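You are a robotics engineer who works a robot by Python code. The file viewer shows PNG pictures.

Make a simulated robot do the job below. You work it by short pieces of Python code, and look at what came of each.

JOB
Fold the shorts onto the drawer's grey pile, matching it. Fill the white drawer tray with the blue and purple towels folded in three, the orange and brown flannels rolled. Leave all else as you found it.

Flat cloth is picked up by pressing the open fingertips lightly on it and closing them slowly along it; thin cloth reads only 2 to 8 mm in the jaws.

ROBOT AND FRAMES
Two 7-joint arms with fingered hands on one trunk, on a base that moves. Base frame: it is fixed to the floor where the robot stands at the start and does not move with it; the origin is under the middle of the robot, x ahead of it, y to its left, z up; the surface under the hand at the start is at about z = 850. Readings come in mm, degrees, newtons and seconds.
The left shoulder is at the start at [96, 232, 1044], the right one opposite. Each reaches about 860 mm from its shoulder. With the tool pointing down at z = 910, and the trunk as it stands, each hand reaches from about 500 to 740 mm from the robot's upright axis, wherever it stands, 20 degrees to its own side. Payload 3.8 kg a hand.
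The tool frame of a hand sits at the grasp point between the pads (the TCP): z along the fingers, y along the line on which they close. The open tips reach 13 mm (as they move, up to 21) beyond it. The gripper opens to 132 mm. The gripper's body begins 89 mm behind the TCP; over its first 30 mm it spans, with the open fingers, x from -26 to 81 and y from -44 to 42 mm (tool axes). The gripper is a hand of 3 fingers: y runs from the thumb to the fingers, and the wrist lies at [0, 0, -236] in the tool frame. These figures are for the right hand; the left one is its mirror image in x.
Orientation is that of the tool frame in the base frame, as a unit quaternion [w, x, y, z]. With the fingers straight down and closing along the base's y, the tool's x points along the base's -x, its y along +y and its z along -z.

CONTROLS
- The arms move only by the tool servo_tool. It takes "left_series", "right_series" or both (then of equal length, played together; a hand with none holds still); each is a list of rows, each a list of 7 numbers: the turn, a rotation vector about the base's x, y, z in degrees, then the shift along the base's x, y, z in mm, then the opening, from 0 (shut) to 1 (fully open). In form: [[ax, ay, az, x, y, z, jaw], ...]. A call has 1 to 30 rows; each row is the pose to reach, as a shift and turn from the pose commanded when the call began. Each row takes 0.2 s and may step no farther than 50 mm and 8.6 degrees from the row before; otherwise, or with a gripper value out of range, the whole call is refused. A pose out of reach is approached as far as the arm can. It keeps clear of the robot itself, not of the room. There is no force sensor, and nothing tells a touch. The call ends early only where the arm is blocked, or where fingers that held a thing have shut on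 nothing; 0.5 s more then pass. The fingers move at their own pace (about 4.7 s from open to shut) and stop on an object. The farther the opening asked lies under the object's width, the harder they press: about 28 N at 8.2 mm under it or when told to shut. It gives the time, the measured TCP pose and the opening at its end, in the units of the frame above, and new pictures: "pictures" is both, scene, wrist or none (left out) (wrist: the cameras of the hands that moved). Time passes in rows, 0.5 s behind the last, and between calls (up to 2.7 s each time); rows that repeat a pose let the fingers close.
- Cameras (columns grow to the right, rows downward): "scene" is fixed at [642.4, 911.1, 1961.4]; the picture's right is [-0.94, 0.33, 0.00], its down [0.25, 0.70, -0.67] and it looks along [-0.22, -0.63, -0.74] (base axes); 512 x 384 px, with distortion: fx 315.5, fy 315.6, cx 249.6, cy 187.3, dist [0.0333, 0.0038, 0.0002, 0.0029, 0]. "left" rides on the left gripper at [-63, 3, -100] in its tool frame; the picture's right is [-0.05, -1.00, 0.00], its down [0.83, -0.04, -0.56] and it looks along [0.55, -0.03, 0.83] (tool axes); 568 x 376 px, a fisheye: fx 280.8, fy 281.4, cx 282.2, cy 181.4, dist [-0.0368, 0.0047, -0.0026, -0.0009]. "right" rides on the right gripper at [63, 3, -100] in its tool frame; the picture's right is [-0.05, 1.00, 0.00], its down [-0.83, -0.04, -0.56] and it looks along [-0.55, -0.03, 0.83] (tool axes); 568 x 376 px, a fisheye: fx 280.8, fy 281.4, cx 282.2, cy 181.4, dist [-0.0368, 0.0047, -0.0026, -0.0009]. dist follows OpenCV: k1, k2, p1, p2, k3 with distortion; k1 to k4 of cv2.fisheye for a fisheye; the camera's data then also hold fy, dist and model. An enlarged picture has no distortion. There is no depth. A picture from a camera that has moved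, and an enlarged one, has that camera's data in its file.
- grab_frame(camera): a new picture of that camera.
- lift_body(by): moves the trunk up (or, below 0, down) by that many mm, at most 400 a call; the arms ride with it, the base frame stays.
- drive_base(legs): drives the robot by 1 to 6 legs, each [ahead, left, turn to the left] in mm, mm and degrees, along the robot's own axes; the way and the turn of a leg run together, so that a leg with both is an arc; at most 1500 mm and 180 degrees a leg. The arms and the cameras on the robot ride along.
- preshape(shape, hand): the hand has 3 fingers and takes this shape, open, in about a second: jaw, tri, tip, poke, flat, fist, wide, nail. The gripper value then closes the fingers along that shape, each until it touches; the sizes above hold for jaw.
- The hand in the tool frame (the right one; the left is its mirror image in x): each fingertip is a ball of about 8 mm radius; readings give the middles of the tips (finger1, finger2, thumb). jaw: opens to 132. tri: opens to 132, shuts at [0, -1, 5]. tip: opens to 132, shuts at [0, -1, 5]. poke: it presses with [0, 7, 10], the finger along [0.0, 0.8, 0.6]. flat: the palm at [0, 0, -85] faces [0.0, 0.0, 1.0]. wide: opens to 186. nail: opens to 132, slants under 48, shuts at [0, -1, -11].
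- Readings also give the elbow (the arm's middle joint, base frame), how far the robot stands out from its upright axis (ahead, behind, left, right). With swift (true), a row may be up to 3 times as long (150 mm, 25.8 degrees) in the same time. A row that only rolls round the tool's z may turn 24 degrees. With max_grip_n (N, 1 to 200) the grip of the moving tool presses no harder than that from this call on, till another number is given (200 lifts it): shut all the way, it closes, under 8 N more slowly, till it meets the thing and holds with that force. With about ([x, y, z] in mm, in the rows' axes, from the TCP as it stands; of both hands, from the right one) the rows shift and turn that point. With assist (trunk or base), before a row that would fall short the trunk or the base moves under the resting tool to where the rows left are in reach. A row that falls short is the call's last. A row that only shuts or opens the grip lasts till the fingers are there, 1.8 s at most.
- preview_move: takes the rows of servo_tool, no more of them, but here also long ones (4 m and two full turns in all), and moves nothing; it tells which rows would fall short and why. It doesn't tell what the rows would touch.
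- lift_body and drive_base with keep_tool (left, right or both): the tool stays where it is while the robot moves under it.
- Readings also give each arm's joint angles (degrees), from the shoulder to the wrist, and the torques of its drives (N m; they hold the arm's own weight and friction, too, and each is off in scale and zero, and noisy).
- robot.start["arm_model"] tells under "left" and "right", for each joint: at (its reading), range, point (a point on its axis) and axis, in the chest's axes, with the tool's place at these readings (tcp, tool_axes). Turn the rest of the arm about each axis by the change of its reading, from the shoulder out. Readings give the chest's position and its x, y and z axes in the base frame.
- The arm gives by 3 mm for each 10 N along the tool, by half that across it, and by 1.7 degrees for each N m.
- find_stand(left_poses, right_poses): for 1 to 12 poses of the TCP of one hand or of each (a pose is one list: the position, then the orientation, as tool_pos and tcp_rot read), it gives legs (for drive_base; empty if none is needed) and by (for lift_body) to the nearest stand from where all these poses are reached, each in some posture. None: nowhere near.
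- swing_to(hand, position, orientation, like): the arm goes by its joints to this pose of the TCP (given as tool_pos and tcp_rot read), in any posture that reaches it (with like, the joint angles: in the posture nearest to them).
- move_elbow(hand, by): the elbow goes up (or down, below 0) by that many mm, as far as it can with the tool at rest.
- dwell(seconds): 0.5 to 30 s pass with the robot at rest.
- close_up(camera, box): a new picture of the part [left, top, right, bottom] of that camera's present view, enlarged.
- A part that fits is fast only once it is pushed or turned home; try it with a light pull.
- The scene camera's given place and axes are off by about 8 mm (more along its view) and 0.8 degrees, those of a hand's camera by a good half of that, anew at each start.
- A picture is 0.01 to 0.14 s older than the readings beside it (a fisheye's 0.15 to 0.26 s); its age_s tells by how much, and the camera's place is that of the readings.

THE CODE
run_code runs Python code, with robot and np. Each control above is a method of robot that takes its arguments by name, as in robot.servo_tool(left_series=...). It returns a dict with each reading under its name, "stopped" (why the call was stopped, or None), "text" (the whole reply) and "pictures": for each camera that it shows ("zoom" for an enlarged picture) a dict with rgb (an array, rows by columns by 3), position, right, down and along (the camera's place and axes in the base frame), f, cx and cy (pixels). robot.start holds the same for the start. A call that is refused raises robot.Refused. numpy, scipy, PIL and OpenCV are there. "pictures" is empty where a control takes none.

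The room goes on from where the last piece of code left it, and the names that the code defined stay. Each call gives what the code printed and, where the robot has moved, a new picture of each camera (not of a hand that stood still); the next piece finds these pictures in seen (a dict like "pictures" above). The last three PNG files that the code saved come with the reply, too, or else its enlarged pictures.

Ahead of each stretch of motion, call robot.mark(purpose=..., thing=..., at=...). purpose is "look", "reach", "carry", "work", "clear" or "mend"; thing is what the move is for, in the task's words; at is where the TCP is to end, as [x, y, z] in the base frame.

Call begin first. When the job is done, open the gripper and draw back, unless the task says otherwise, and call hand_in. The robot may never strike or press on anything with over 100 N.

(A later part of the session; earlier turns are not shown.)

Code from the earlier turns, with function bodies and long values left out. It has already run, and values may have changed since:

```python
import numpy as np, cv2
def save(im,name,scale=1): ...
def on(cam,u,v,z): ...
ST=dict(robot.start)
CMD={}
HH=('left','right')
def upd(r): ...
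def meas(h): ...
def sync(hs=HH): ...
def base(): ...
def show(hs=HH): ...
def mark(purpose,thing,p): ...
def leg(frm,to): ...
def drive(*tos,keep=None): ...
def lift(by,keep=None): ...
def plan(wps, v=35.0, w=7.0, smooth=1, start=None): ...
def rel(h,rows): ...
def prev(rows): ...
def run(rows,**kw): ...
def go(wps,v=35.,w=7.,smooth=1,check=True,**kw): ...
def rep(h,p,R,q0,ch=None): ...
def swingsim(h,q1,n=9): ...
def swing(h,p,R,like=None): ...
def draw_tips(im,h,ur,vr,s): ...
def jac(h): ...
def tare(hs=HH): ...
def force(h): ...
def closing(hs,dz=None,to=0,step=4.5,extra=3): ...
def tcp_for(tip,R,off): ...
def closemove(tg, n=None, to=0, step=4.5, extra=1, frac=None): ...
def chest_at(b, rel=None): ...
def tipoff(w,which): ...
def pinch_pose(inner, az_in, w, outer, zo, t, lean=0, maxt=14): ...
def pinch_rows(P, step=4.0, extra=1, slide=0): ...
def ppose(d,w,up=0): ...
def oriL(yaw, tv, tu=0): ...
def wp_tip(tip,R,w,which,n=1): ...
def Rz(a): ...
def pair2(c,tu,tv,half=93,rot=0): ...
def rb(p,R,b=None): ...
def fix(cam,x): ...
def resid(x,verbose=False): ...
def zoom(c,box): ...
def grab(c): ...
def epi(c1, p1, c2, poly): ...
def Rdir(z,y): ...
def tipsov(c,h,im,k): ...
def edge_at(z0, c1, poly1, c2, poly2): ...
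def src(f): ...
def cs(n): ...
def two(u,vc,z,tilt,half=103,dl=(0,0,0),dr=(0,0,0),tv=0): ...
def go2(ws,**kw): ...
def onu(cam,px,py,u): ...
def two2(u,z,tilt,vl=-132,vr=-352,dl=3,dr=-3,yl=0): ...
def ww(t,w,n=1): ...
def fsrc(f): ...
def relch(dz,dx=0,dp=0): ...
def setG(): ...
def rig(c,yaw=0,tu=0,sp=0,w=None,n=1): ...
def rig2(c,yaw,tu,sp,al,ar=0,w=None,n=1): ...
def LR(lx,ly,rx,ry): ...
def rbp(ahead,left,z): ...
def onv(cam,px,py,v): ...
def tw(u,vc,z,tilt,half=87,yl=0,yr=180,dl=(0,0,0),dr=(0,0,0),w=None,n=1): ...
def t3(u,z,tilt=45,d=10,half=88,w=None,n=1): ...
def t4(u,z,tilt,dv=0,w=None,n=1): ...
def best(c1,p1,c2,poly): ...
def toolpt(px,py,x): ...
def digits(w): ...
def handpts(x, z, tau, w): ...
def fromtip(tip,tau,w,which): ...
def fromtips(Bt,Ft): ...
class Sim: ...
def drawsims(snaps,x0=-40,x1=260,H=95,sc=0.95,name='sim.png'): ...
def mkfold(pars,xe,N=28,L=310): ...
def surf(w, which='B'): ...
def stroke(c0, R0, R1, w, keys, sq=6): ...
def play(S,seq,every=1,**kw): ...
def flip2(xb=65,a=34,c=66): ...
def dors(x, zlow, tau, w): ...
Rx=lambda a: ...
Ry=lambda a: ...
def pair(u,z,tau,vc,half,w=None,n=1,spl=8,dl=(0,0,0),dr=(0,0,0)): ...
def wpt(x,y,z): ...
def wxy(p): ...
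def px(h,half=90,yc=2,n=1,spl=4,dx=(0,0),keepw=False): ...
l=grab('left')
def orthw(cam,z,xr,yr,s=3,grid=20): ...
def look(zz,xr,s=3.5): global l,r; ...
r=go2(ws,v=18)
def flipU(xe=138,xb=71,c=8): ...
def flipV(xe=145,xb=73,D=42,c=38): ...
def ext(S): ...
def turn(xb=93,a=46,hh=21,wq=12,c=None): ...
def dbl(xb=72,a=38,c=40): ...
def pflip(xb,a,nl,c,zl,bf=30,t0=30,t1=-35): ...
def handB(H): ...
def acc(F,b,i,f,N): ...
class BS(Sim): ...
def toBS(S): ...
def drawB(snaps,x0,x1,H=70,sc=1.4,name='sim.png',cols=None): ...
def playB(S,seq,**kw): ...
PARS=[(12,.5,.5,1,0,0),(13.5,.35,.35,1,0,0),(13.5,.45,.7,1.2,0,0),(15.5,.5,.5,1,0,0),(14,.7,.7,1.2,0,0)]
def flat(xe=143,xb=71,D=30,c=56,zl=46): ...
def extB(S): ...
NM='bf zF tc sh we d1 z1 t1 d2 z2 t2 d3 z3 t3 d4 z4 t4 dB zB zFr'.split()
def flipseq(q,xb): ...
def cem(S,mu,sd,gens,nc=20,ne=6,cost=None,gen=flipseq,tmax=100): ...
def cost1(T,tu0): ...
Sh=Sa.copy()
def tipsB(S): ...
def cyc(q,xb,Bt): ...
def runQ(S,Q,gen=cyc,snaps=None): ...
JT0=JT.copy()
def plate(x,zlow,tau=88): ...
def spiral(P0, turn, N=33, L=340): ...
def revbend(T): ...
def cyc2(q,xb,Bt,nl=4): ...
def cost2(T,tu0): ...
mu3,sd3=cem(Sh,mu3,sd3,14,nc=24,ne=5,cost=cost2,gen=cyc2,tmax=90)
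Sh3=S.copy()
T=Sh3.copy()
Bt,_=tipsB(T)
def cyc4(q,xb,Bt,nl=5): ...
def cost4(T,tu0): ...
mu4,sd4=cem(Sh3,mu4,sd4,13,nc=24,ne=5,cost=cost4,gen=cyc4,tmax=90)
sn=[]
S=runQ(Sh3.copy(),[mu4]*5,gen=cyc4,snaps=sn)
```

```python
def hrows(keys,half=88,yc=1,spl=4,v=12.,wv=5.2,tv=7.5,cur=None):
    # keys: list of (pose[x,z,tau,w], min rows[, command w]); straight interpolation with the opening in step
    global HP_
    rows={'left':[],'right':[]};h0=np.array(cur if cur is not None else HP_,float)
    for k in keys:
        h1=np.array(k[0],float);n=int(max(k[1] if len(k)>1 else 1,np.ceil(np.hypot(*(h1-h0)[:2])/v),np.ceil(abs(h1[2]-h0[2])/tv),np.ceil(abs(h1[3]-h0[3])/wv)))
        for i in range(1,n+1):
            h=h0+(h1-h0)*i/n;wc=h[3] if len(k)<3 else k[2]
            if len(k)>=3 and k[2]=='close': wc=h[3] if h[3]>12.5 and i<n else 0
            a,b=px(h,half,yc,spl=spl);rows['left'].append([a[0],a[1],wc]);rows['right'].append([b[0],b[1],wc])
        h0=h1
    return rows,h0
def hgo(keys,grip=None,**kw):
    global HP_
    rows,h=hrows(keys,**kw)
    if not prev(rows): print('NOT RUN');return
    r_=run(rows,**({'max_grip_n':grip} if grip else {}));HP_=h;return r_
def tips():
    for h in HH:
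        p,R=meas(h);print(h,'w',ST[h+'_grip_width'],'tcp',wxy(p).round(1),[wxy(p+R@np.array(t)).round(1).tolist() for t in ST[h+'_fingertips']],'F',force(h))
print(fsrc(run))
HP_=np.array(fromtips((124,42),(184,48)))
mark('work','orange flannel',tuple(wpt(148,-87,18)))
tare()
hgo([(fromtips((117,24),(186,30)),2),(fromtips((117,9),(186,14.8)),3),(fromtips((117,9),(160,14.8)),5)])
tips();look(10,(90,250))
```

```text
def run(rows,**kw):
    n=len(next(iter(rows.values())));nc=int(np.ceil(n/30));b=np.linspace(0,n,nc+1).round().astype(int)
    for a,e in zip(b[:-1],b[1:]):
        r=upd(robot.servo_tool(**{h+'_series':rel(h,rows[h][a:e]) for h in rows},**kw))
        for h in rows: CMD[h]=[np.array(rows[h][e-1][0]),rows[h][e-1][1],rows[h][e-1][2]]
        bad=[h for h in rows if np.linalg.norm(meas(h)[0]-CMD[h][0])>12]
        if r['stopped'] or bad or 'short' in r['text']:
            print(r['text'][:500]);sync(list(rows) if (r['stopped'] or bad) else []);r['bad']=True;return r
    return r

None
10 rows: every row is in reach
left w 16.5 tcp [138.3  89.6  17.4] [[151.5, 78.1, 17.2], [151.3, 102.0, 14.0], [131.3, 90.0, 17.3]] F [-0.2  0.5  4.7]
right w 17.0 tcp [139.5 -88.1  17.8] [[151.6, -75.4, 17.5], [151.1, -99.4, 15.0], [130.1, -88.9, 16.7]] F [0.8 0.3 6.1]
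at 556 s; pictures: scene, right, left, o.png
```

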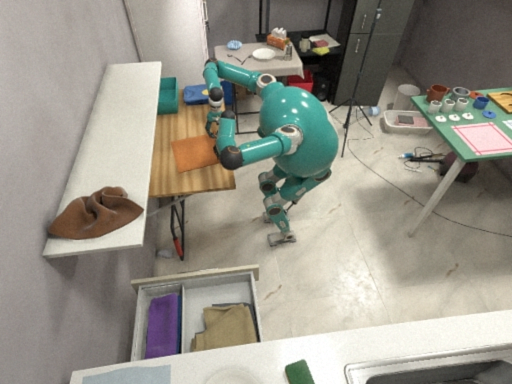

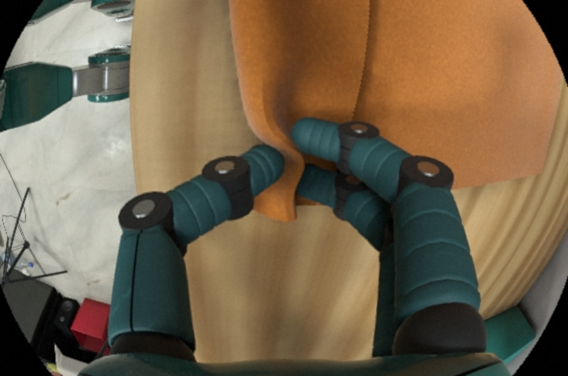

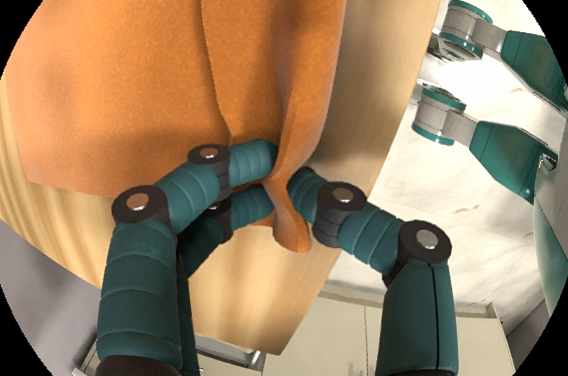

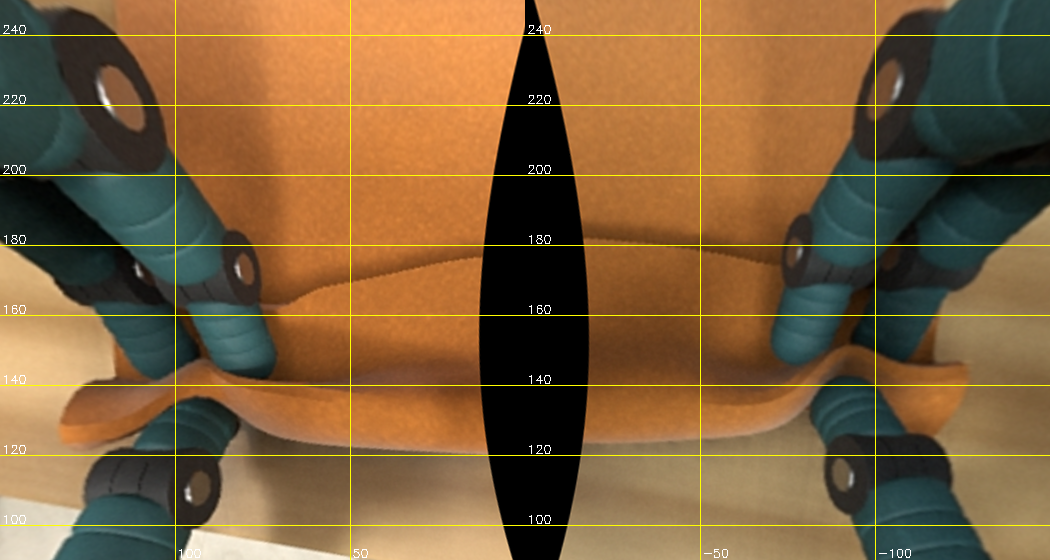

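```python
print(CMD['left'][2],ST['left_grip_width'])
z=zoom('scene',[170,125,240,185]);print([wxy(on(z,a_/1.8,b_/1.8,854)).round() for a_,b_ in [(24,200),(104,557)]]); save(z['rgb'],'z.png',1.8)
HP_[3]=8
mark('work','orange flannel',tuple(wpt(172,-88,49)))
hgo([((139,19,6,8),1,0),((151,45,-5,8),3,0),((172,49,-20,8),3,0)],half=89.5,grip=16)
tips();look(20,(110,270))
z=zoom('scene',[170,125,240,185]); save(z['rgb'],'z2.png',1.8)
```

```text
26.38939962709786 16.5
[array([ 398., -119.,    4.]), array([398., 126.,   4.])]
7 rows: every row is in reach
left w 9.0 tcp [172.2  91.1  49.7] [[179.9, 79.2, 44.6], [179.5, 103.1, 42.8], [164.3, 90.4, 51.0]] F [ 1.7 -3.9 -6.7]
right w 7.5 tcp [172.9 -90.2  48.5] [[180.3, -78.5, 43.9], [178.8, -101.7, 42.0], [163.8, -89.7, 49.1]] F [ 1.5  2.  -7.6]
at 558 s; pictures: scene, right, left, z.png, o.png, z2.png
```

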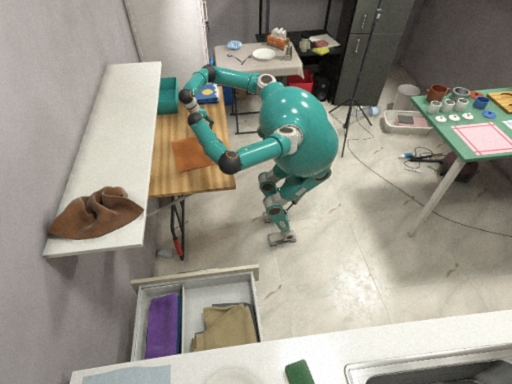

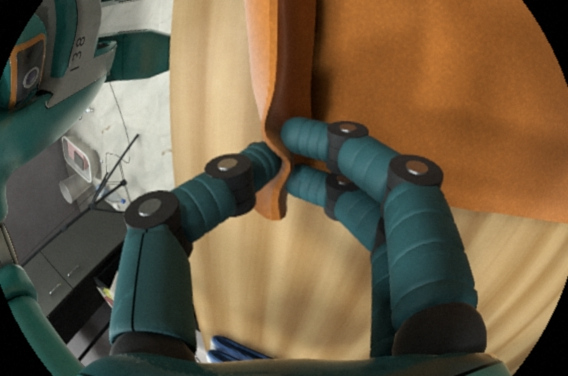

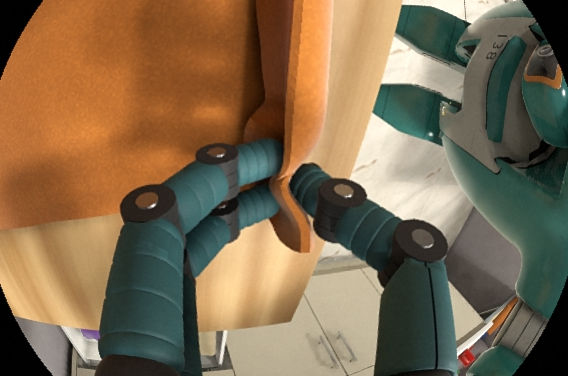

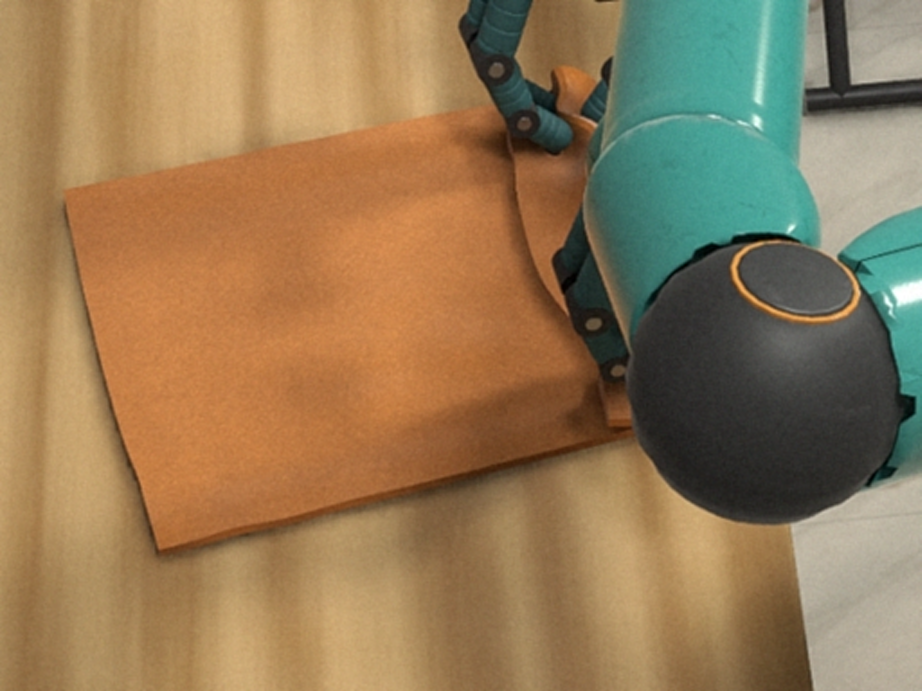

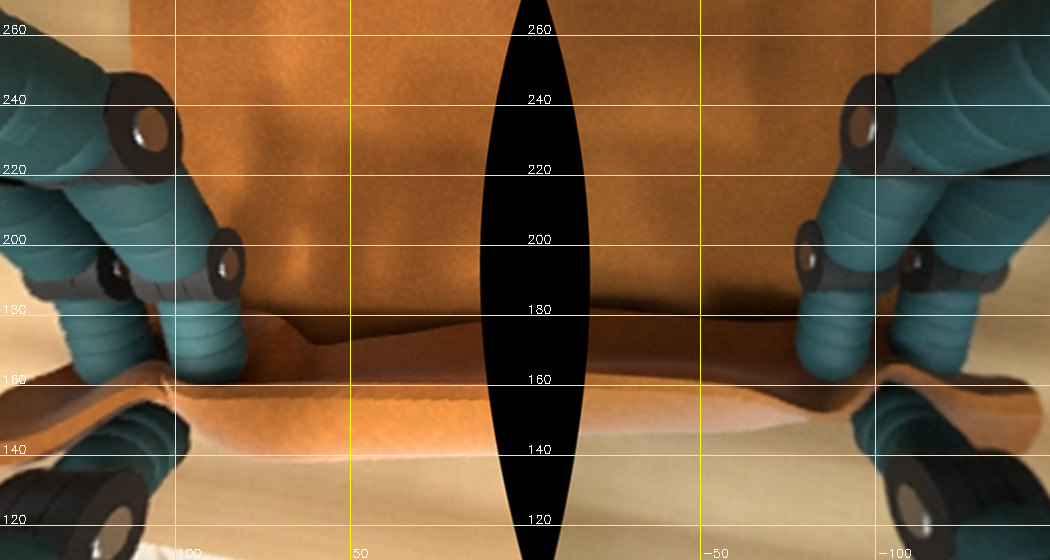

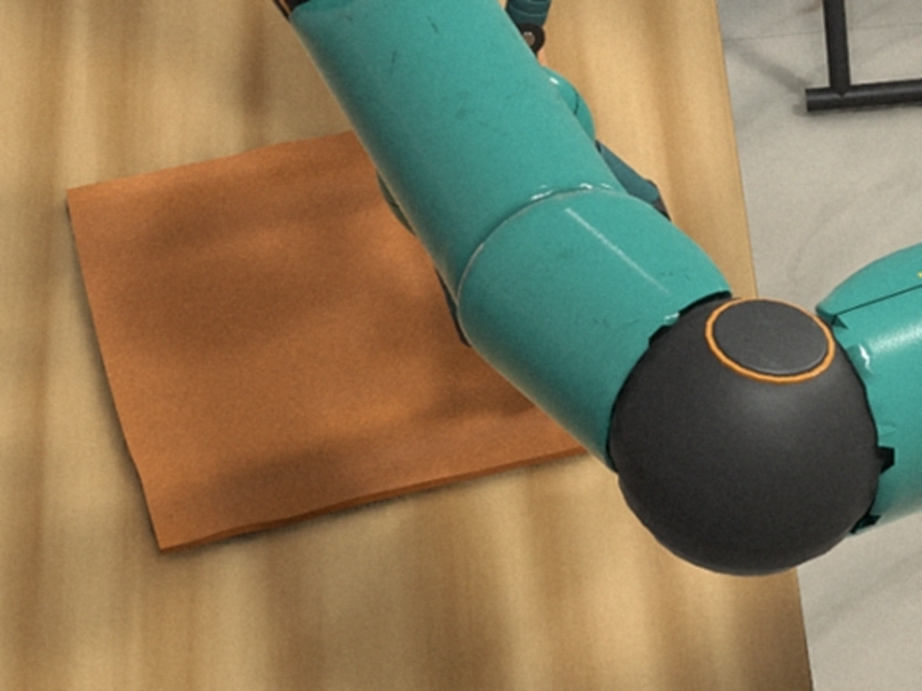

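```python
mark('mend','orange flannel',tuple(wpt(165,-88,44)))
hgo([((152,42,-5,8),3,0),((137,21,8,8),3,0),(fromtips((110,14),(150,19)),3),(fromtips((98,24),(152,26)),2),(fromtips((110,44),(166,44)),2),(fromtips((142,38),(192,34)),3)],half=88)
tips();look(8,(80,240))
z=zoom('scene',[170,125,240,185]); save(z['rgb'],'z2.png',1.8)
```

```text
17 rows: every row is in reach
left w 32.0 tcp [167.4  90.   40.8] [[191.8, 77.4, 33.9], [190.9, 100.9, 32.2], [141.4, 89.4, 38.2]] F [ 1.2  0.4 -0.3]
right w 31.8 tcp [168.4 -88.9  40. ] [[190.1, -76.0, 34.0], [191.5, -100.4, 33.4], [145.2, -88.6, 39.3]] F [ 1.3  1.7 -1.9]
at 562 s; pictures: scene, right, left, o.png, z2.png
```

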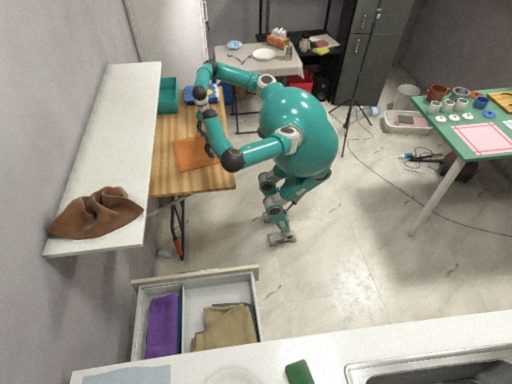

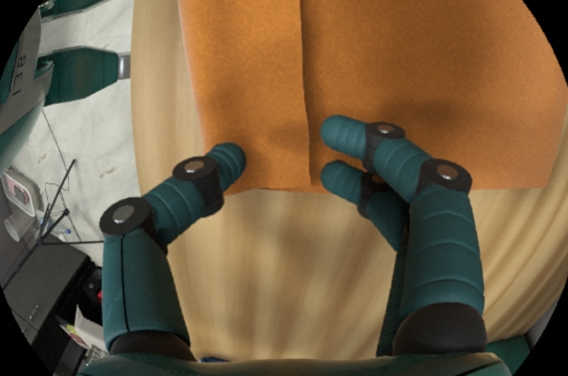

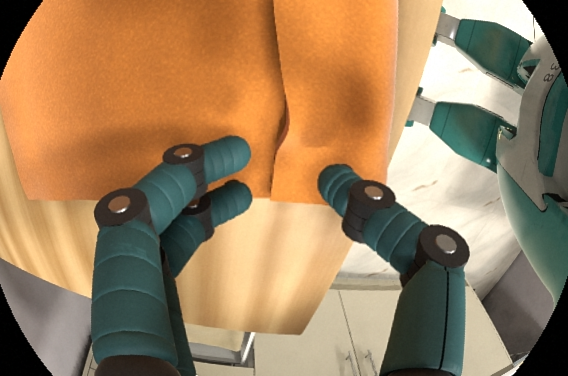

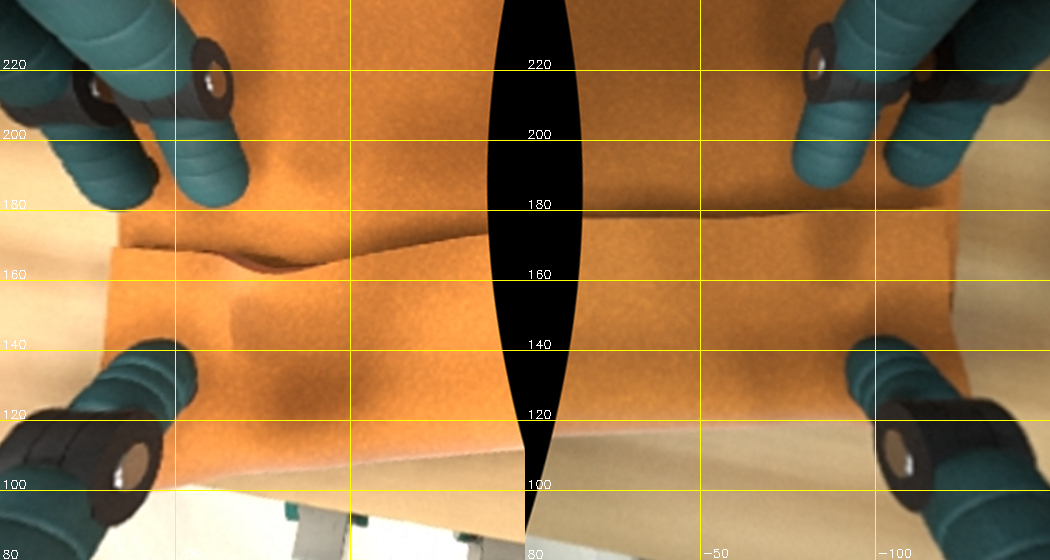

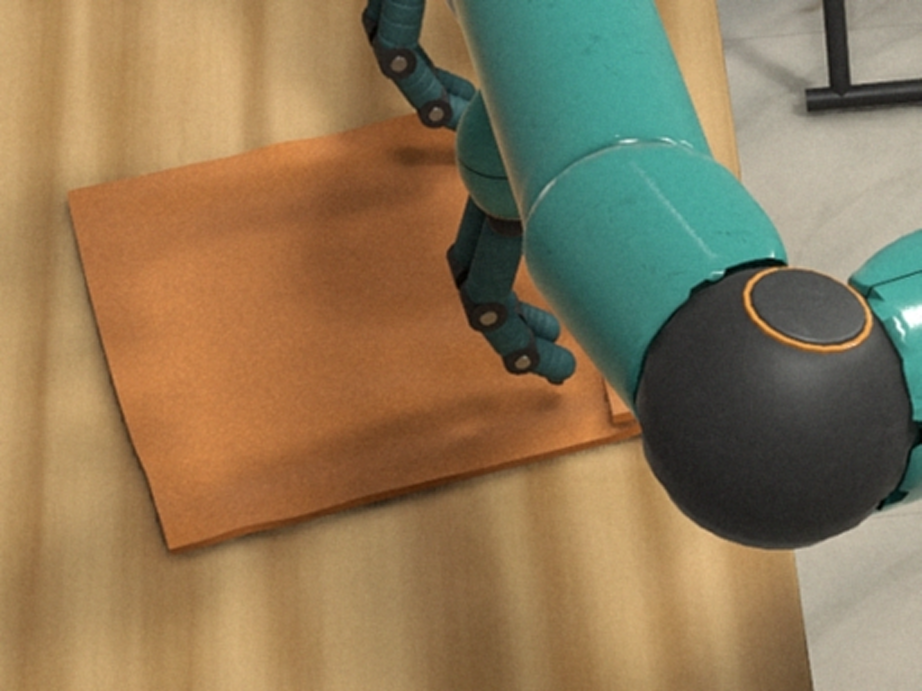

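```python
HP={'left':HP_.copy(),'right':HP_.copy()}
def hrows2(keys,half=88,yc=1,spl=4,v=12.,wv=4.8,tv=7.5):
    # keys: (poseL,poseR,min rows[,command w])
    rows={'left':[],'right':[]};h0=np.array([HP['left'],HP['right']],float)
    for k in keys:
        h1=np.array([k[0],k[1] if k[1] is not None else k[0]],float);d=np.abs(h1-h0)
        n=int(max(k[2],np.ceil(np.hypot(d[:,0],d[:,1]).max()/v),np.ceil(d[:,2].max()/tv),np.ceil(d[:,3].max()/wv)))
        for i in range(1,n+1):
            for j,hd_ in enumerate(('left','right')):
                h=h0[j]+(h1[j]-h0[j])*i/n;wc=h[3] if len(k)<4 else k[3]
                if len(k)>=4 and k[3]=='close': wc=h[3] if h[3]>12.5 and i<n else 0
                a=px(h,half,yc,spl=spl)[j];rows[hd_].append([a[0],a[1],wc])
        h0=h1
    return rows,h0
def hgo2(keys,grip=None,**kw):
    rows,h=hrows2(keys,**kw)
    if not prev(rows): print('NOT RUN');return
    r_=run(rows,**({'max_grip_n':grip} if grip else {}));HP['left'],HP['right']=h;return r_
ft=lambda bx,bz,fx,fz:fromtips((bx,bz),(fx,fz))
mark('mend','orange flannel',tuple(wpt(205,-88,18)))
tare()
hgo2([(ft(149,24,198,20),ft(160,24,209,20),2),(ft(149,15.3,198,11.2),ft(160,15.3,209,11.2),2),(ft(203,15.3,252,11.2),ft(192,15.3,241,11.2),7)])
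tips();look(8,(110,270))
```

```text
11 rows: every row is in reach
left w 32.5 tcp [227.7  89.9  18.8] [[251.1, 77.2, 11.8], [251.2, 100.9, 10.3], [201.7, 89.3, 16.1]] F [ 0.6 -3.3 -5.3]
right w 33.0 tcp [217.7 -88.4  20.3] [[241.9, -76.6, 13.7], [241.0, -100.4, 12.6], [191.4, -88.2, 18.5]] F [-1.9 -1.1  3.9]
at 564 s; pictures: scene, right, left, o.png
```

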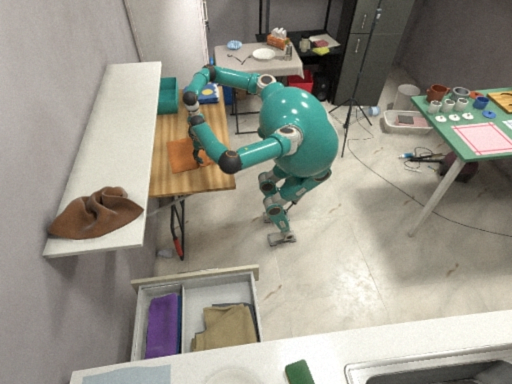

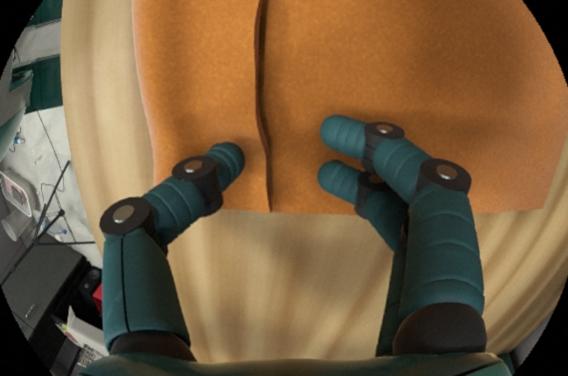

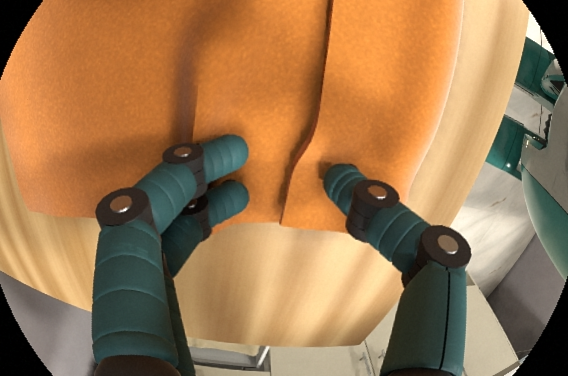

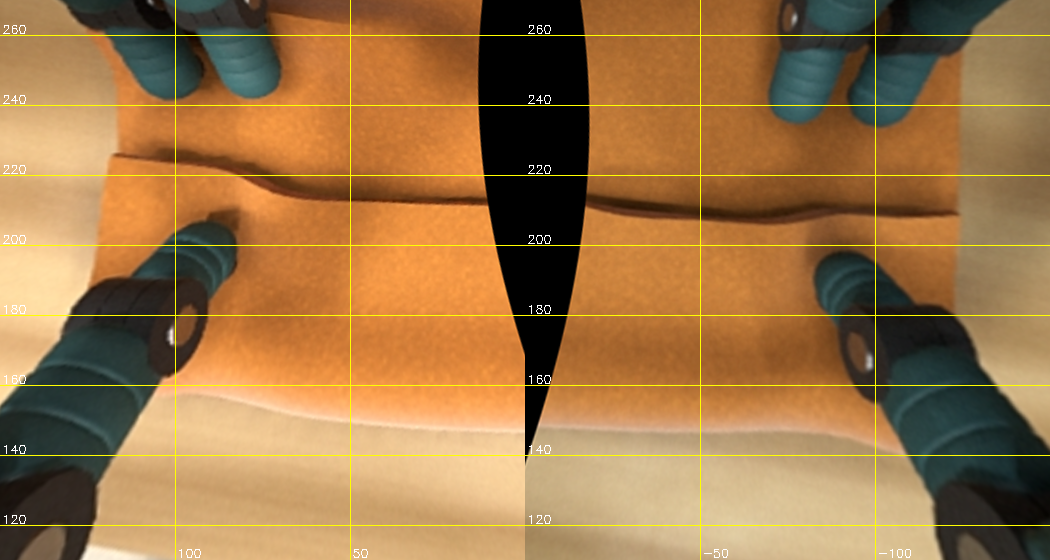

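```python
mark('mend','orange flannel',tuple(wpt(190,-88,18)))
hgo2([(ft(203,14.0,252,11.2),ft(192,13.8,241,11.2),1),(ft(146,14.0,252,11.2),ft(141,13.8,241,11.2),10)])
tips();look(8,(90,250))
```

```text
13 rows: every row is in reach
left w 91.5 tcp [199.5  89.5  17.7] [[251.7, 77.3, 12.2], [255.1, 101.0, 9.6], [144.9, 89.2, 14.9]] F [-0.3 -2.  -2. ]
right w 83.5 tcp [192.9 -88.3  18.9] [[243.2, -75.9, 13.7], [244.4, -100.4, 11.7], [139.5, -88.5, 15.4]] F [0.9 0.2 2.5]
at 568 s; pictures: scene, right, left, o.png
```

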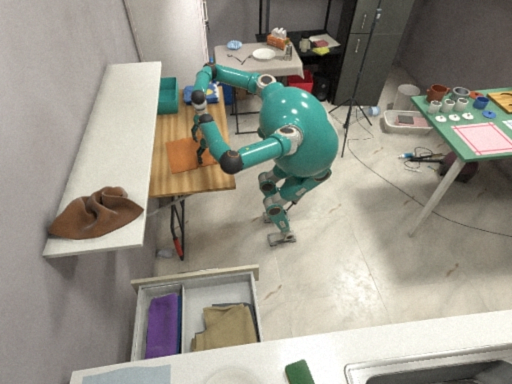

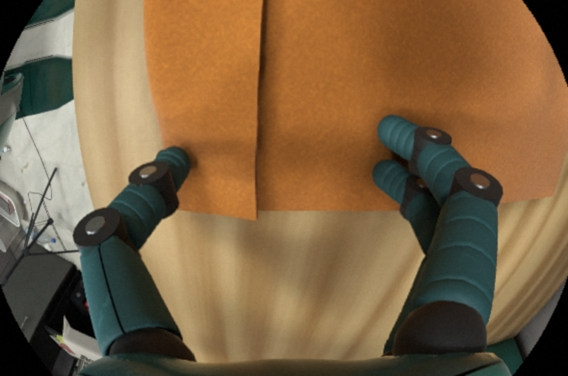

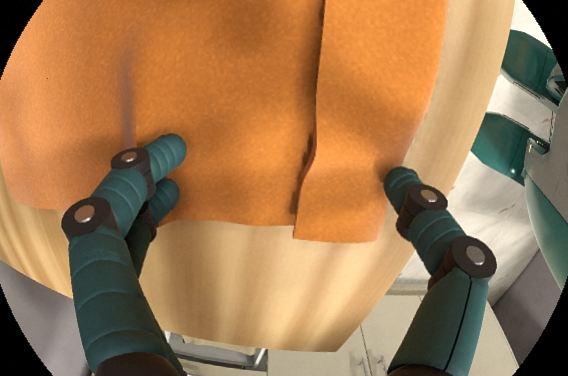

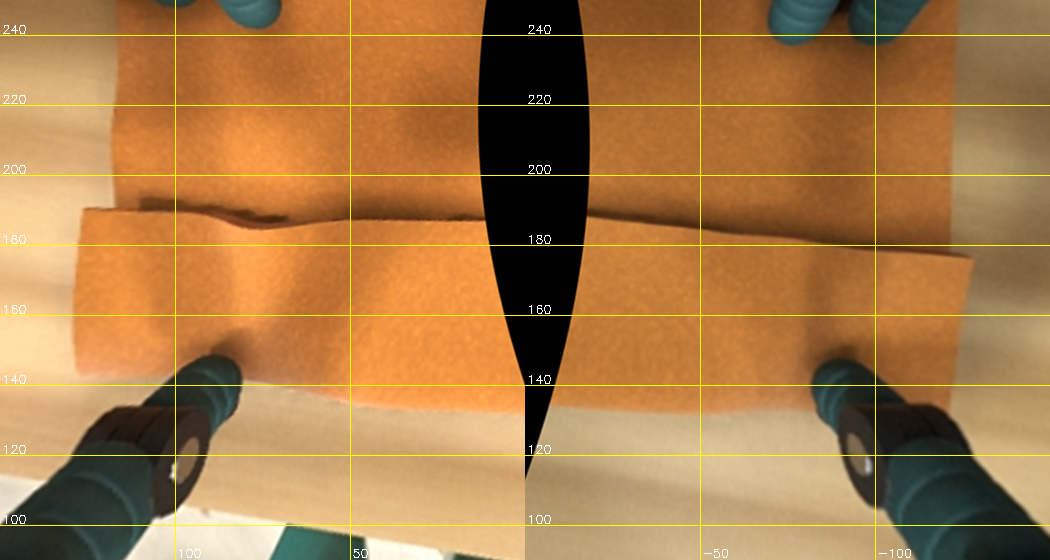

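```python
mark('mend','orange flannel',tuple(wpt(178,-88,18)))
hgo2([(ft(146,27,250,22),ft(141,27,240,22),2),(ft(178,27,226,22),ft(168,27,216,22),4),(ft(178,13.2,226,11.0),ft(168,13.2,216,11.0),3),(ft(149,13.2,226,11.0),ft(141,13.2,216,11.0),6)],half=84,spl=6)
tips();look(8,(90,250))
```

```text
24 rows: every row is in reach
left w 55.8 tcp [187.4  85.7  17. ] [[220.4, 73.5, 12.5], [223.9, 97.7, 9.4], [151.0, 85.4, 15.4]] F [-0.4 -2.1 -1.6]
right w 50.0 tcp [180.8 -84.5  18.9] [[214.3, -70.8, 14.2], [212.7, -95.9, 13.0], [149.3, -84.8, 16.7]] F [0.4 0.2 6.2]
at 573 s; pictures: scene, right, left, o.png
```

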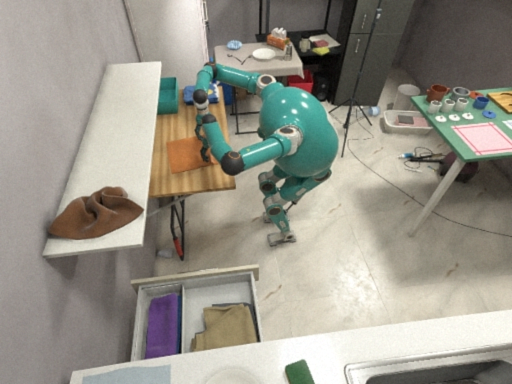

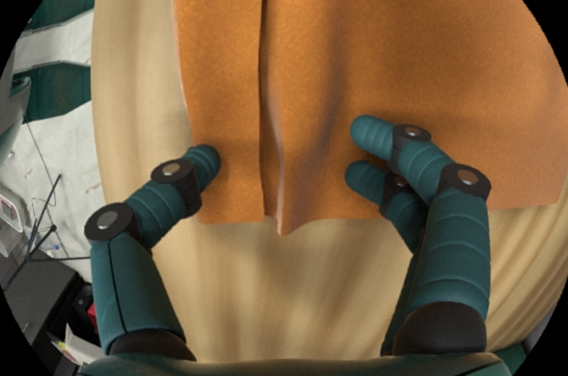

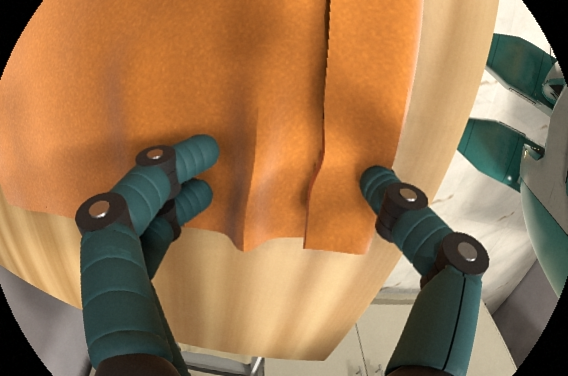

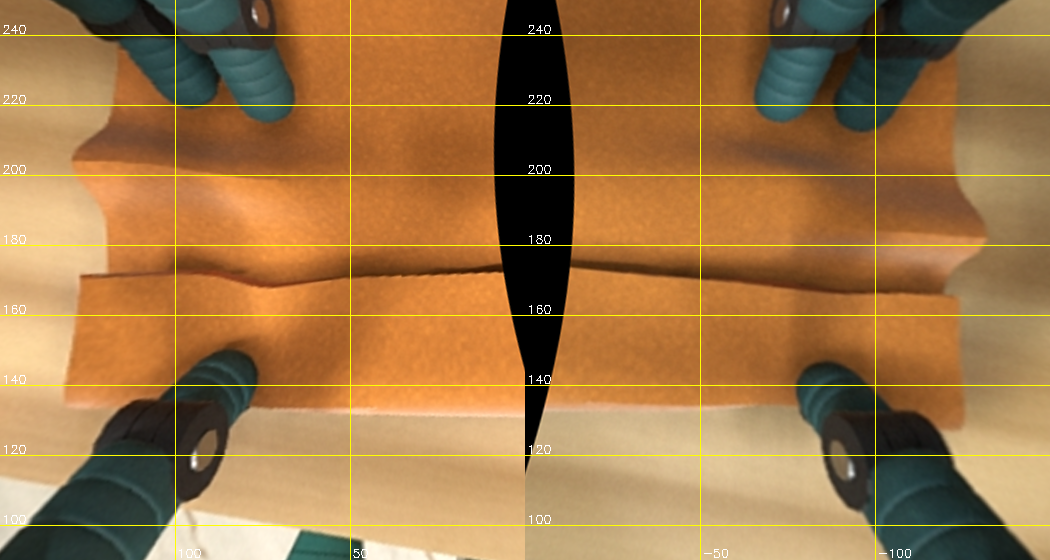

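```python
mark('work','orange flannel',tuple(wpt(140,-86,34)))
hgo2([(ft(147,28,226,24),ft(142,28,216,24),2),(ft(122,30,166,33),ft(119,30,163,33),5),(ft(118,27,166,30),ft(115,27,163,30),1)],half=86,spl=5)
tips();look(8,(90,250))
```

```text
11 rows: every row is in reach
left w 30.5 tcp [142.7  87.7  33.4] [[165.9, 75.2, 30.9], [165.9, 99.8, 28.0], [119.6, 87.4, 28.0]] F [-1.8  1.4  2.4]
right w 31.8 tcp [140.7 -86.4  32.5] [[164.4, -73.6, 29.9], [165.5, -97.6, 27.2], [116.0, -85.9, 27.2]] F [-2.1 -2.2  3. ]
at 576 s; pictures: scene, right, left, o.png
```

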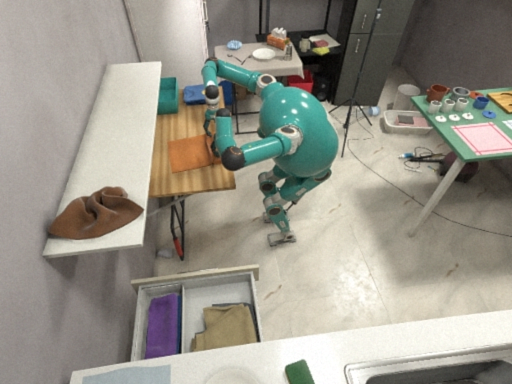

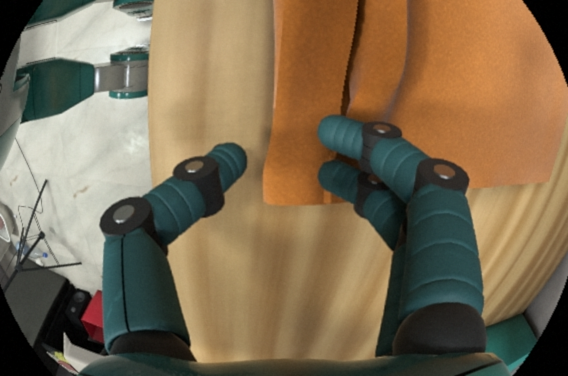

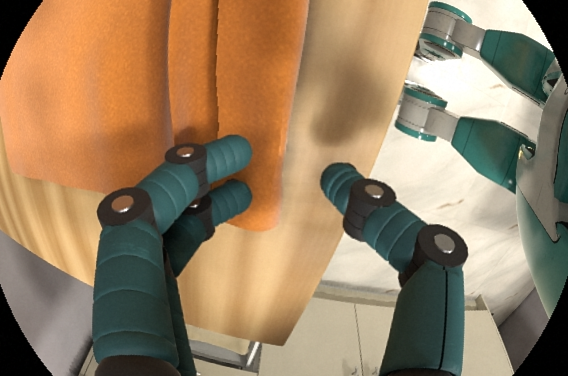

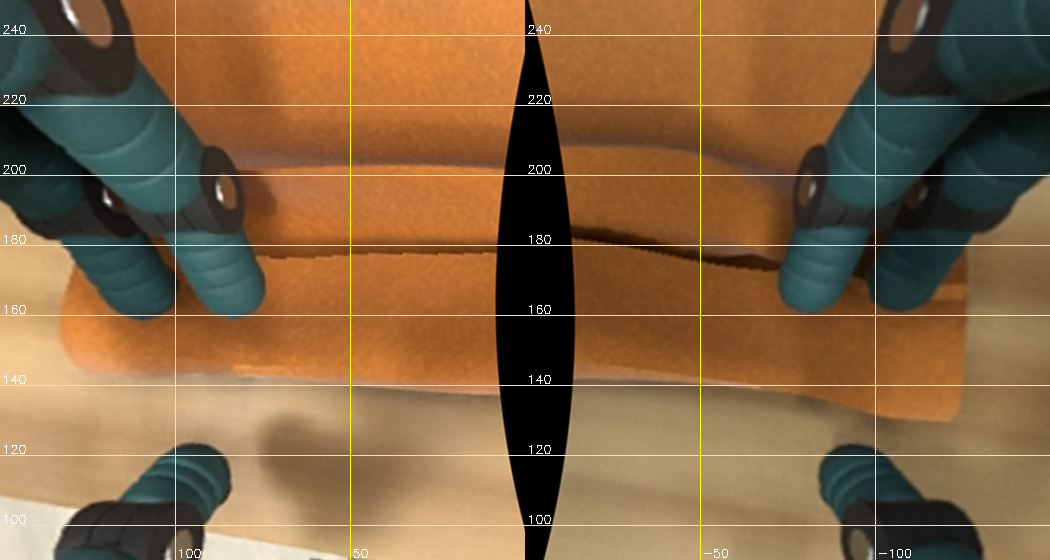

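```python
mark('work','orange flannel',tuple(wpt(152,-86,18)))
hgo2([(ft(121,17,170,24),ft(114,17,164,24),1),(ft(121,9,170,14.6),ft(114,9,164,14.6),2),(ft(148,11.5,169,14.8),ft(142,11.5,163,14.8),6,'close'),(ft(148,11.5,169,14.8),ft(142,11.5,163,14.8),2,0)],half=86,spl=5,grip=16)
tips();look(14,(90,250))
```

```text
12 rows: every row is in reach
left w 0.0 tcp [158.1  87.1  19.5] [[166.4, 74.1, 14.5], [165.3, 98.8, 12.9], [146.0, 86.3, 11.6]] F [-0.4 -0.2  2.4]
right w 1.2 tcp [153.2 -86.   20.2] [[159.0, -74.0, 15.8], [162.8, -97.2, 15.5], [145.3, -85.8, 14.6]] F [-2.1 -1.6  8.8]
at 579 s; pictures: scene, right, left, o.png
```

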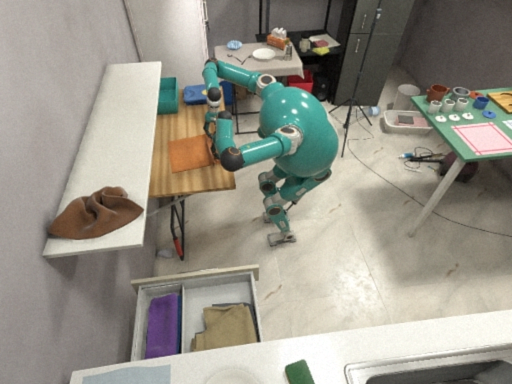

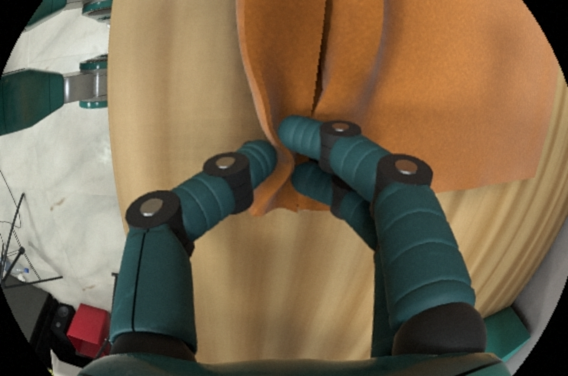

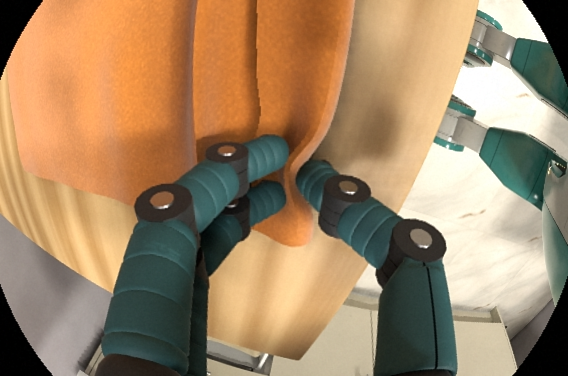

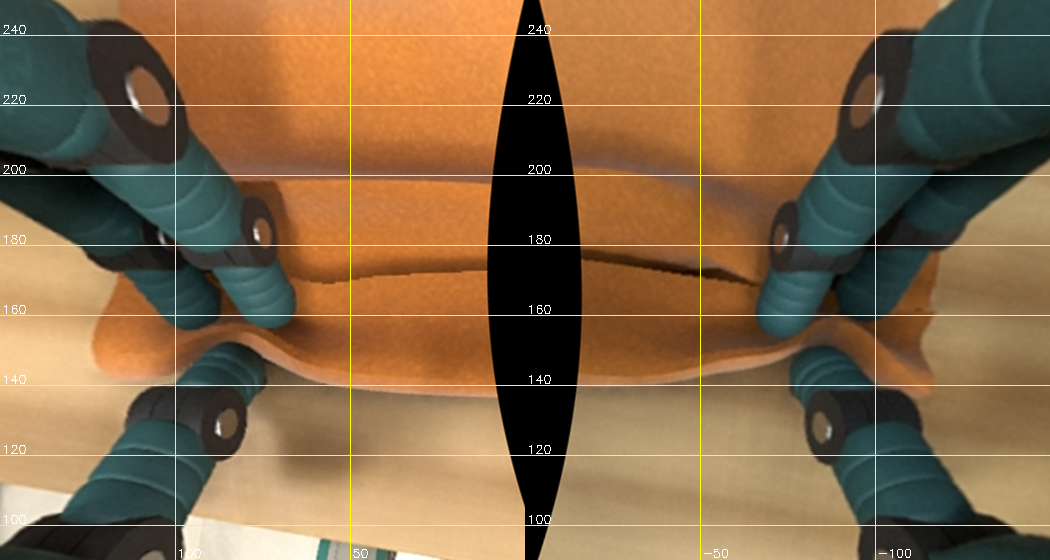

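```python
mark('work','orange flannel',tuple(wpt(150,-87,46)))
hgo2([((153,29,6,4),(150,29,6,4),2,0),((134,44,0,4),None,3,0),((151,46,-20,4),None,3,0)],half=87.5,spl=5)
tips();look(20,(90,250))
```

```text
8 rows: every row is in reach
left w 0.0 tcp [151.5  88.7  47.2] [[156.5, 75.6, 40.0], [155.0, 100.4, 38.3], [138.8, 87.9, 46.2]] F [ 0.5 -2.1 -3.2]
right w 1.0 tcp [152.  -87.8  45.5] [[156.5, -75.8, 40.2], [156.9, -99.6, 39.0], [142.3, -87.6, 44.5]] F [ 1.   0.  -4.1]
at 581 s; pictures: scene, right, left, o.png
```

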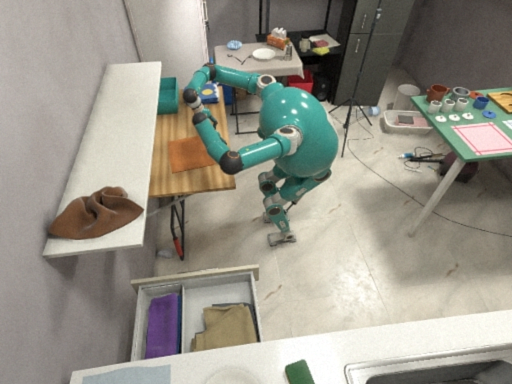

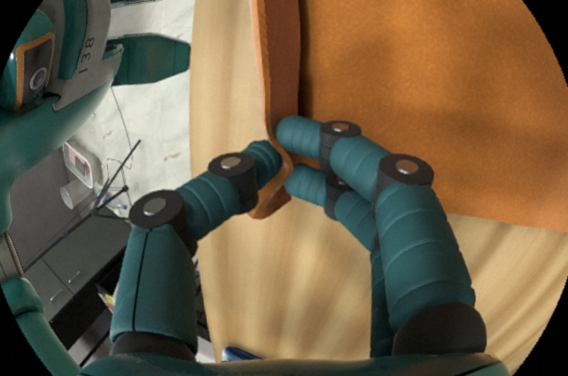

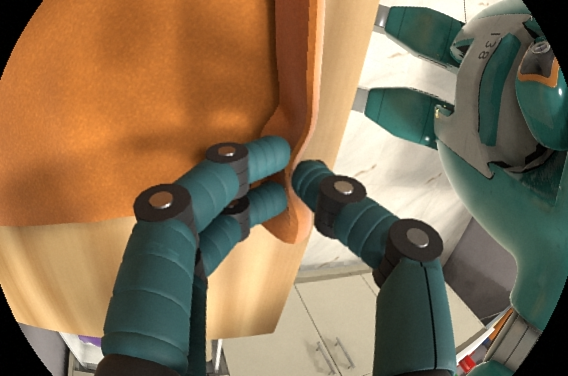

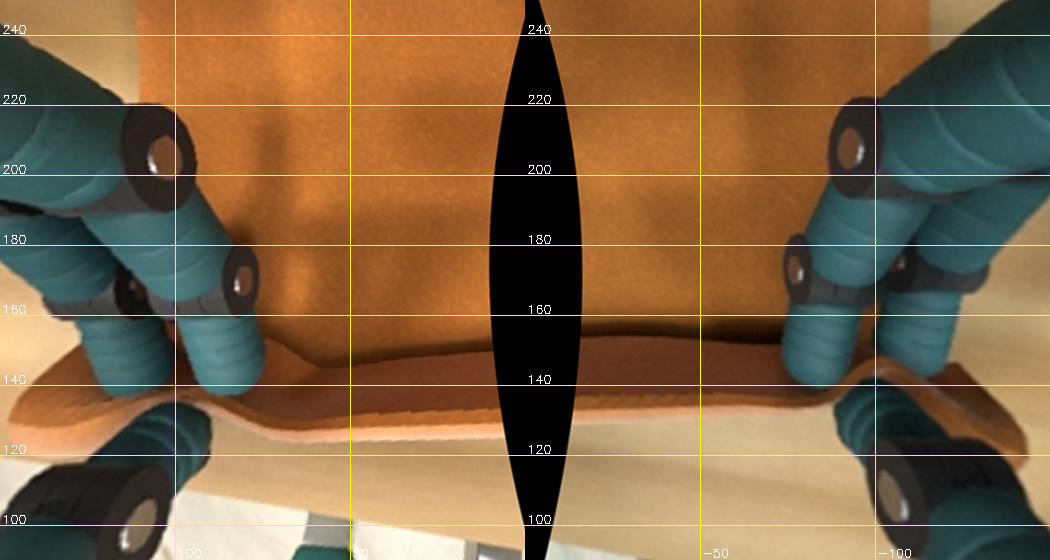

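```python
mark('work','orange flannel',tuple(wpt(180,-87,24)))
hgo2([((160,41,-28,4),None,2,0),((169,32,-34,4),None,2,0),((175,23,-37,4),None,2,0)],half=87.5,spl=5)
tips();look(12,(100,260));o1=np.hstack([orthw(l,12,(100,240),(0,150),3.5),orthw(r,12,(100,240),(-150,0),3.5)]);save(o1,'o1.png',1)
```

```text
6 rows: every row is in reach
left w 0.0 tcp [175.2  88.9  23.6] [[176.7, 76.5, 16.4], [176.5, 101.2, 15.3], [162.8, 88.2, 26.3]] F [ 1.  -4.7 -6.5]
right w 1.0 tcp [176.4 -87.9  23.3] [[178.7, -75.0, 16.7], [179.2, -99.8, 15.8], [166.8, -87.7, 25.1]] F [ 0.5  1.7 -6.2]
at 582 s; pictures: scene, right, left, o.png, o1.png
```

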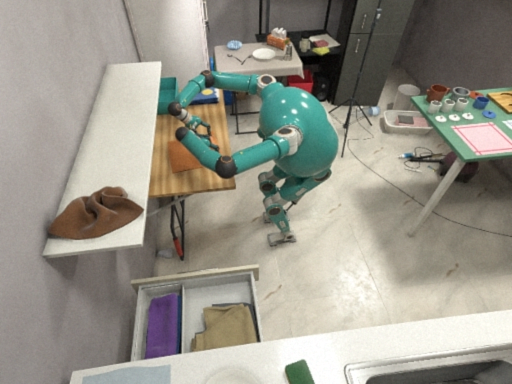

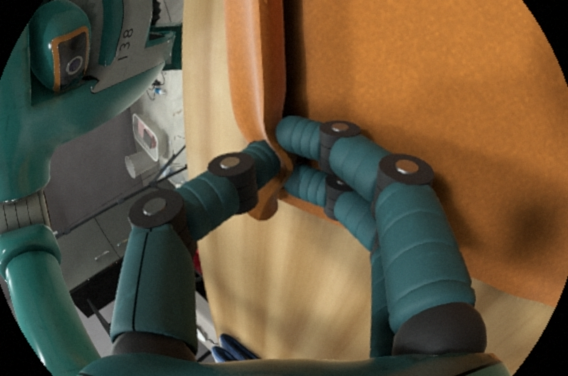

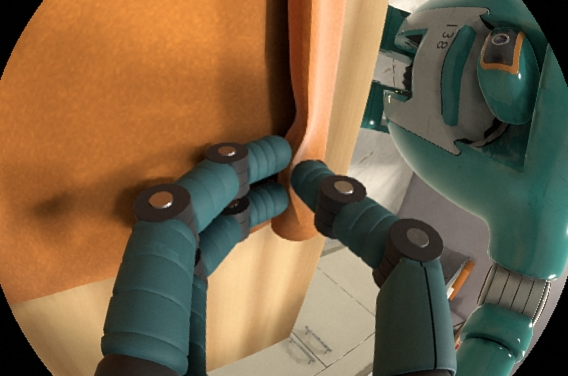

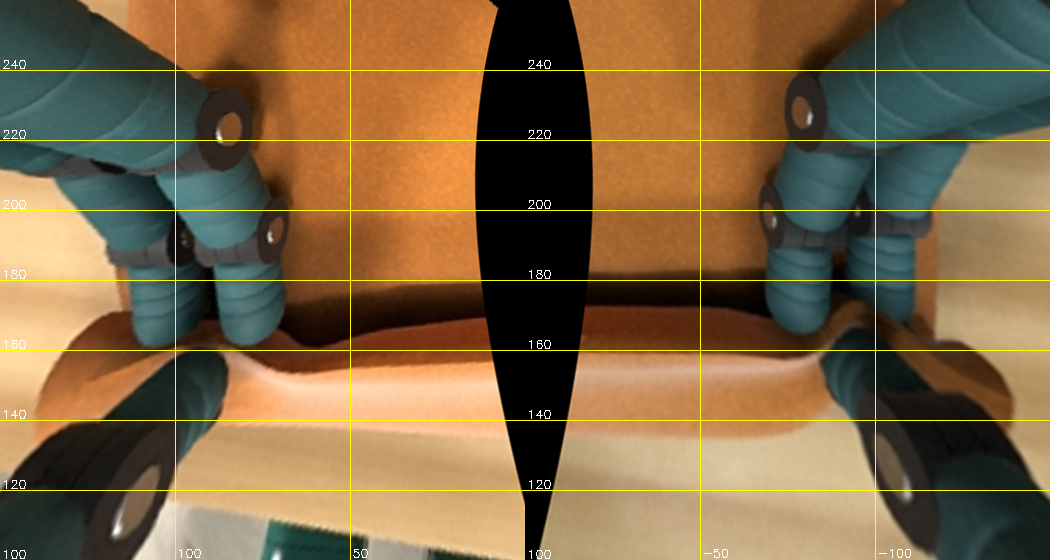

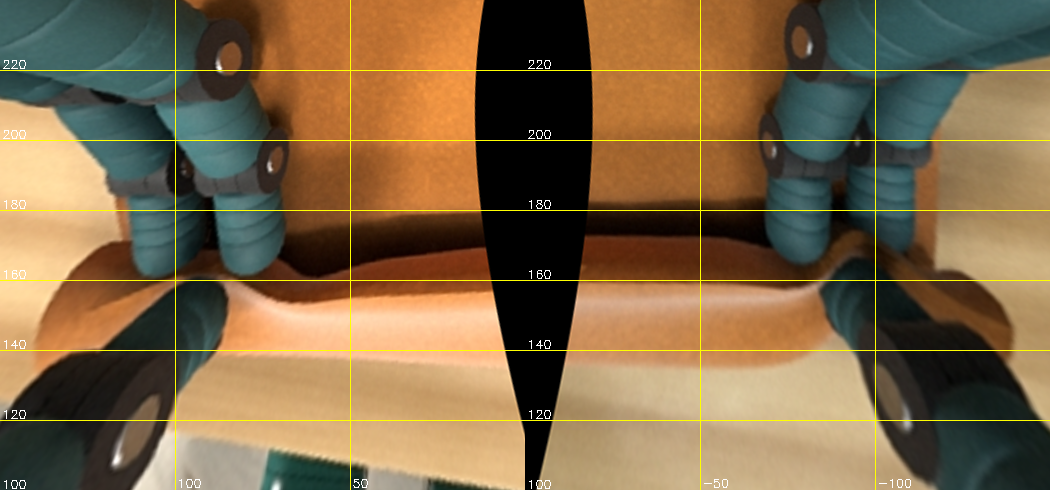

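```python
a=zoom('left',[200,0,400,260]); b=zoom('right',[190,0,390,260])
g=lambda im:(255*(im/255.)**0.55).astype(np.uint8)
save(g(np.hstack([b['rgb'],a['rgb']])),'r.png',1.3)
z=zoom('scene',[192,135,232,170]); save(z['rgb'],'z.png',1.6)
```

```text
at 582 s; pictures: r.png, z.png
```

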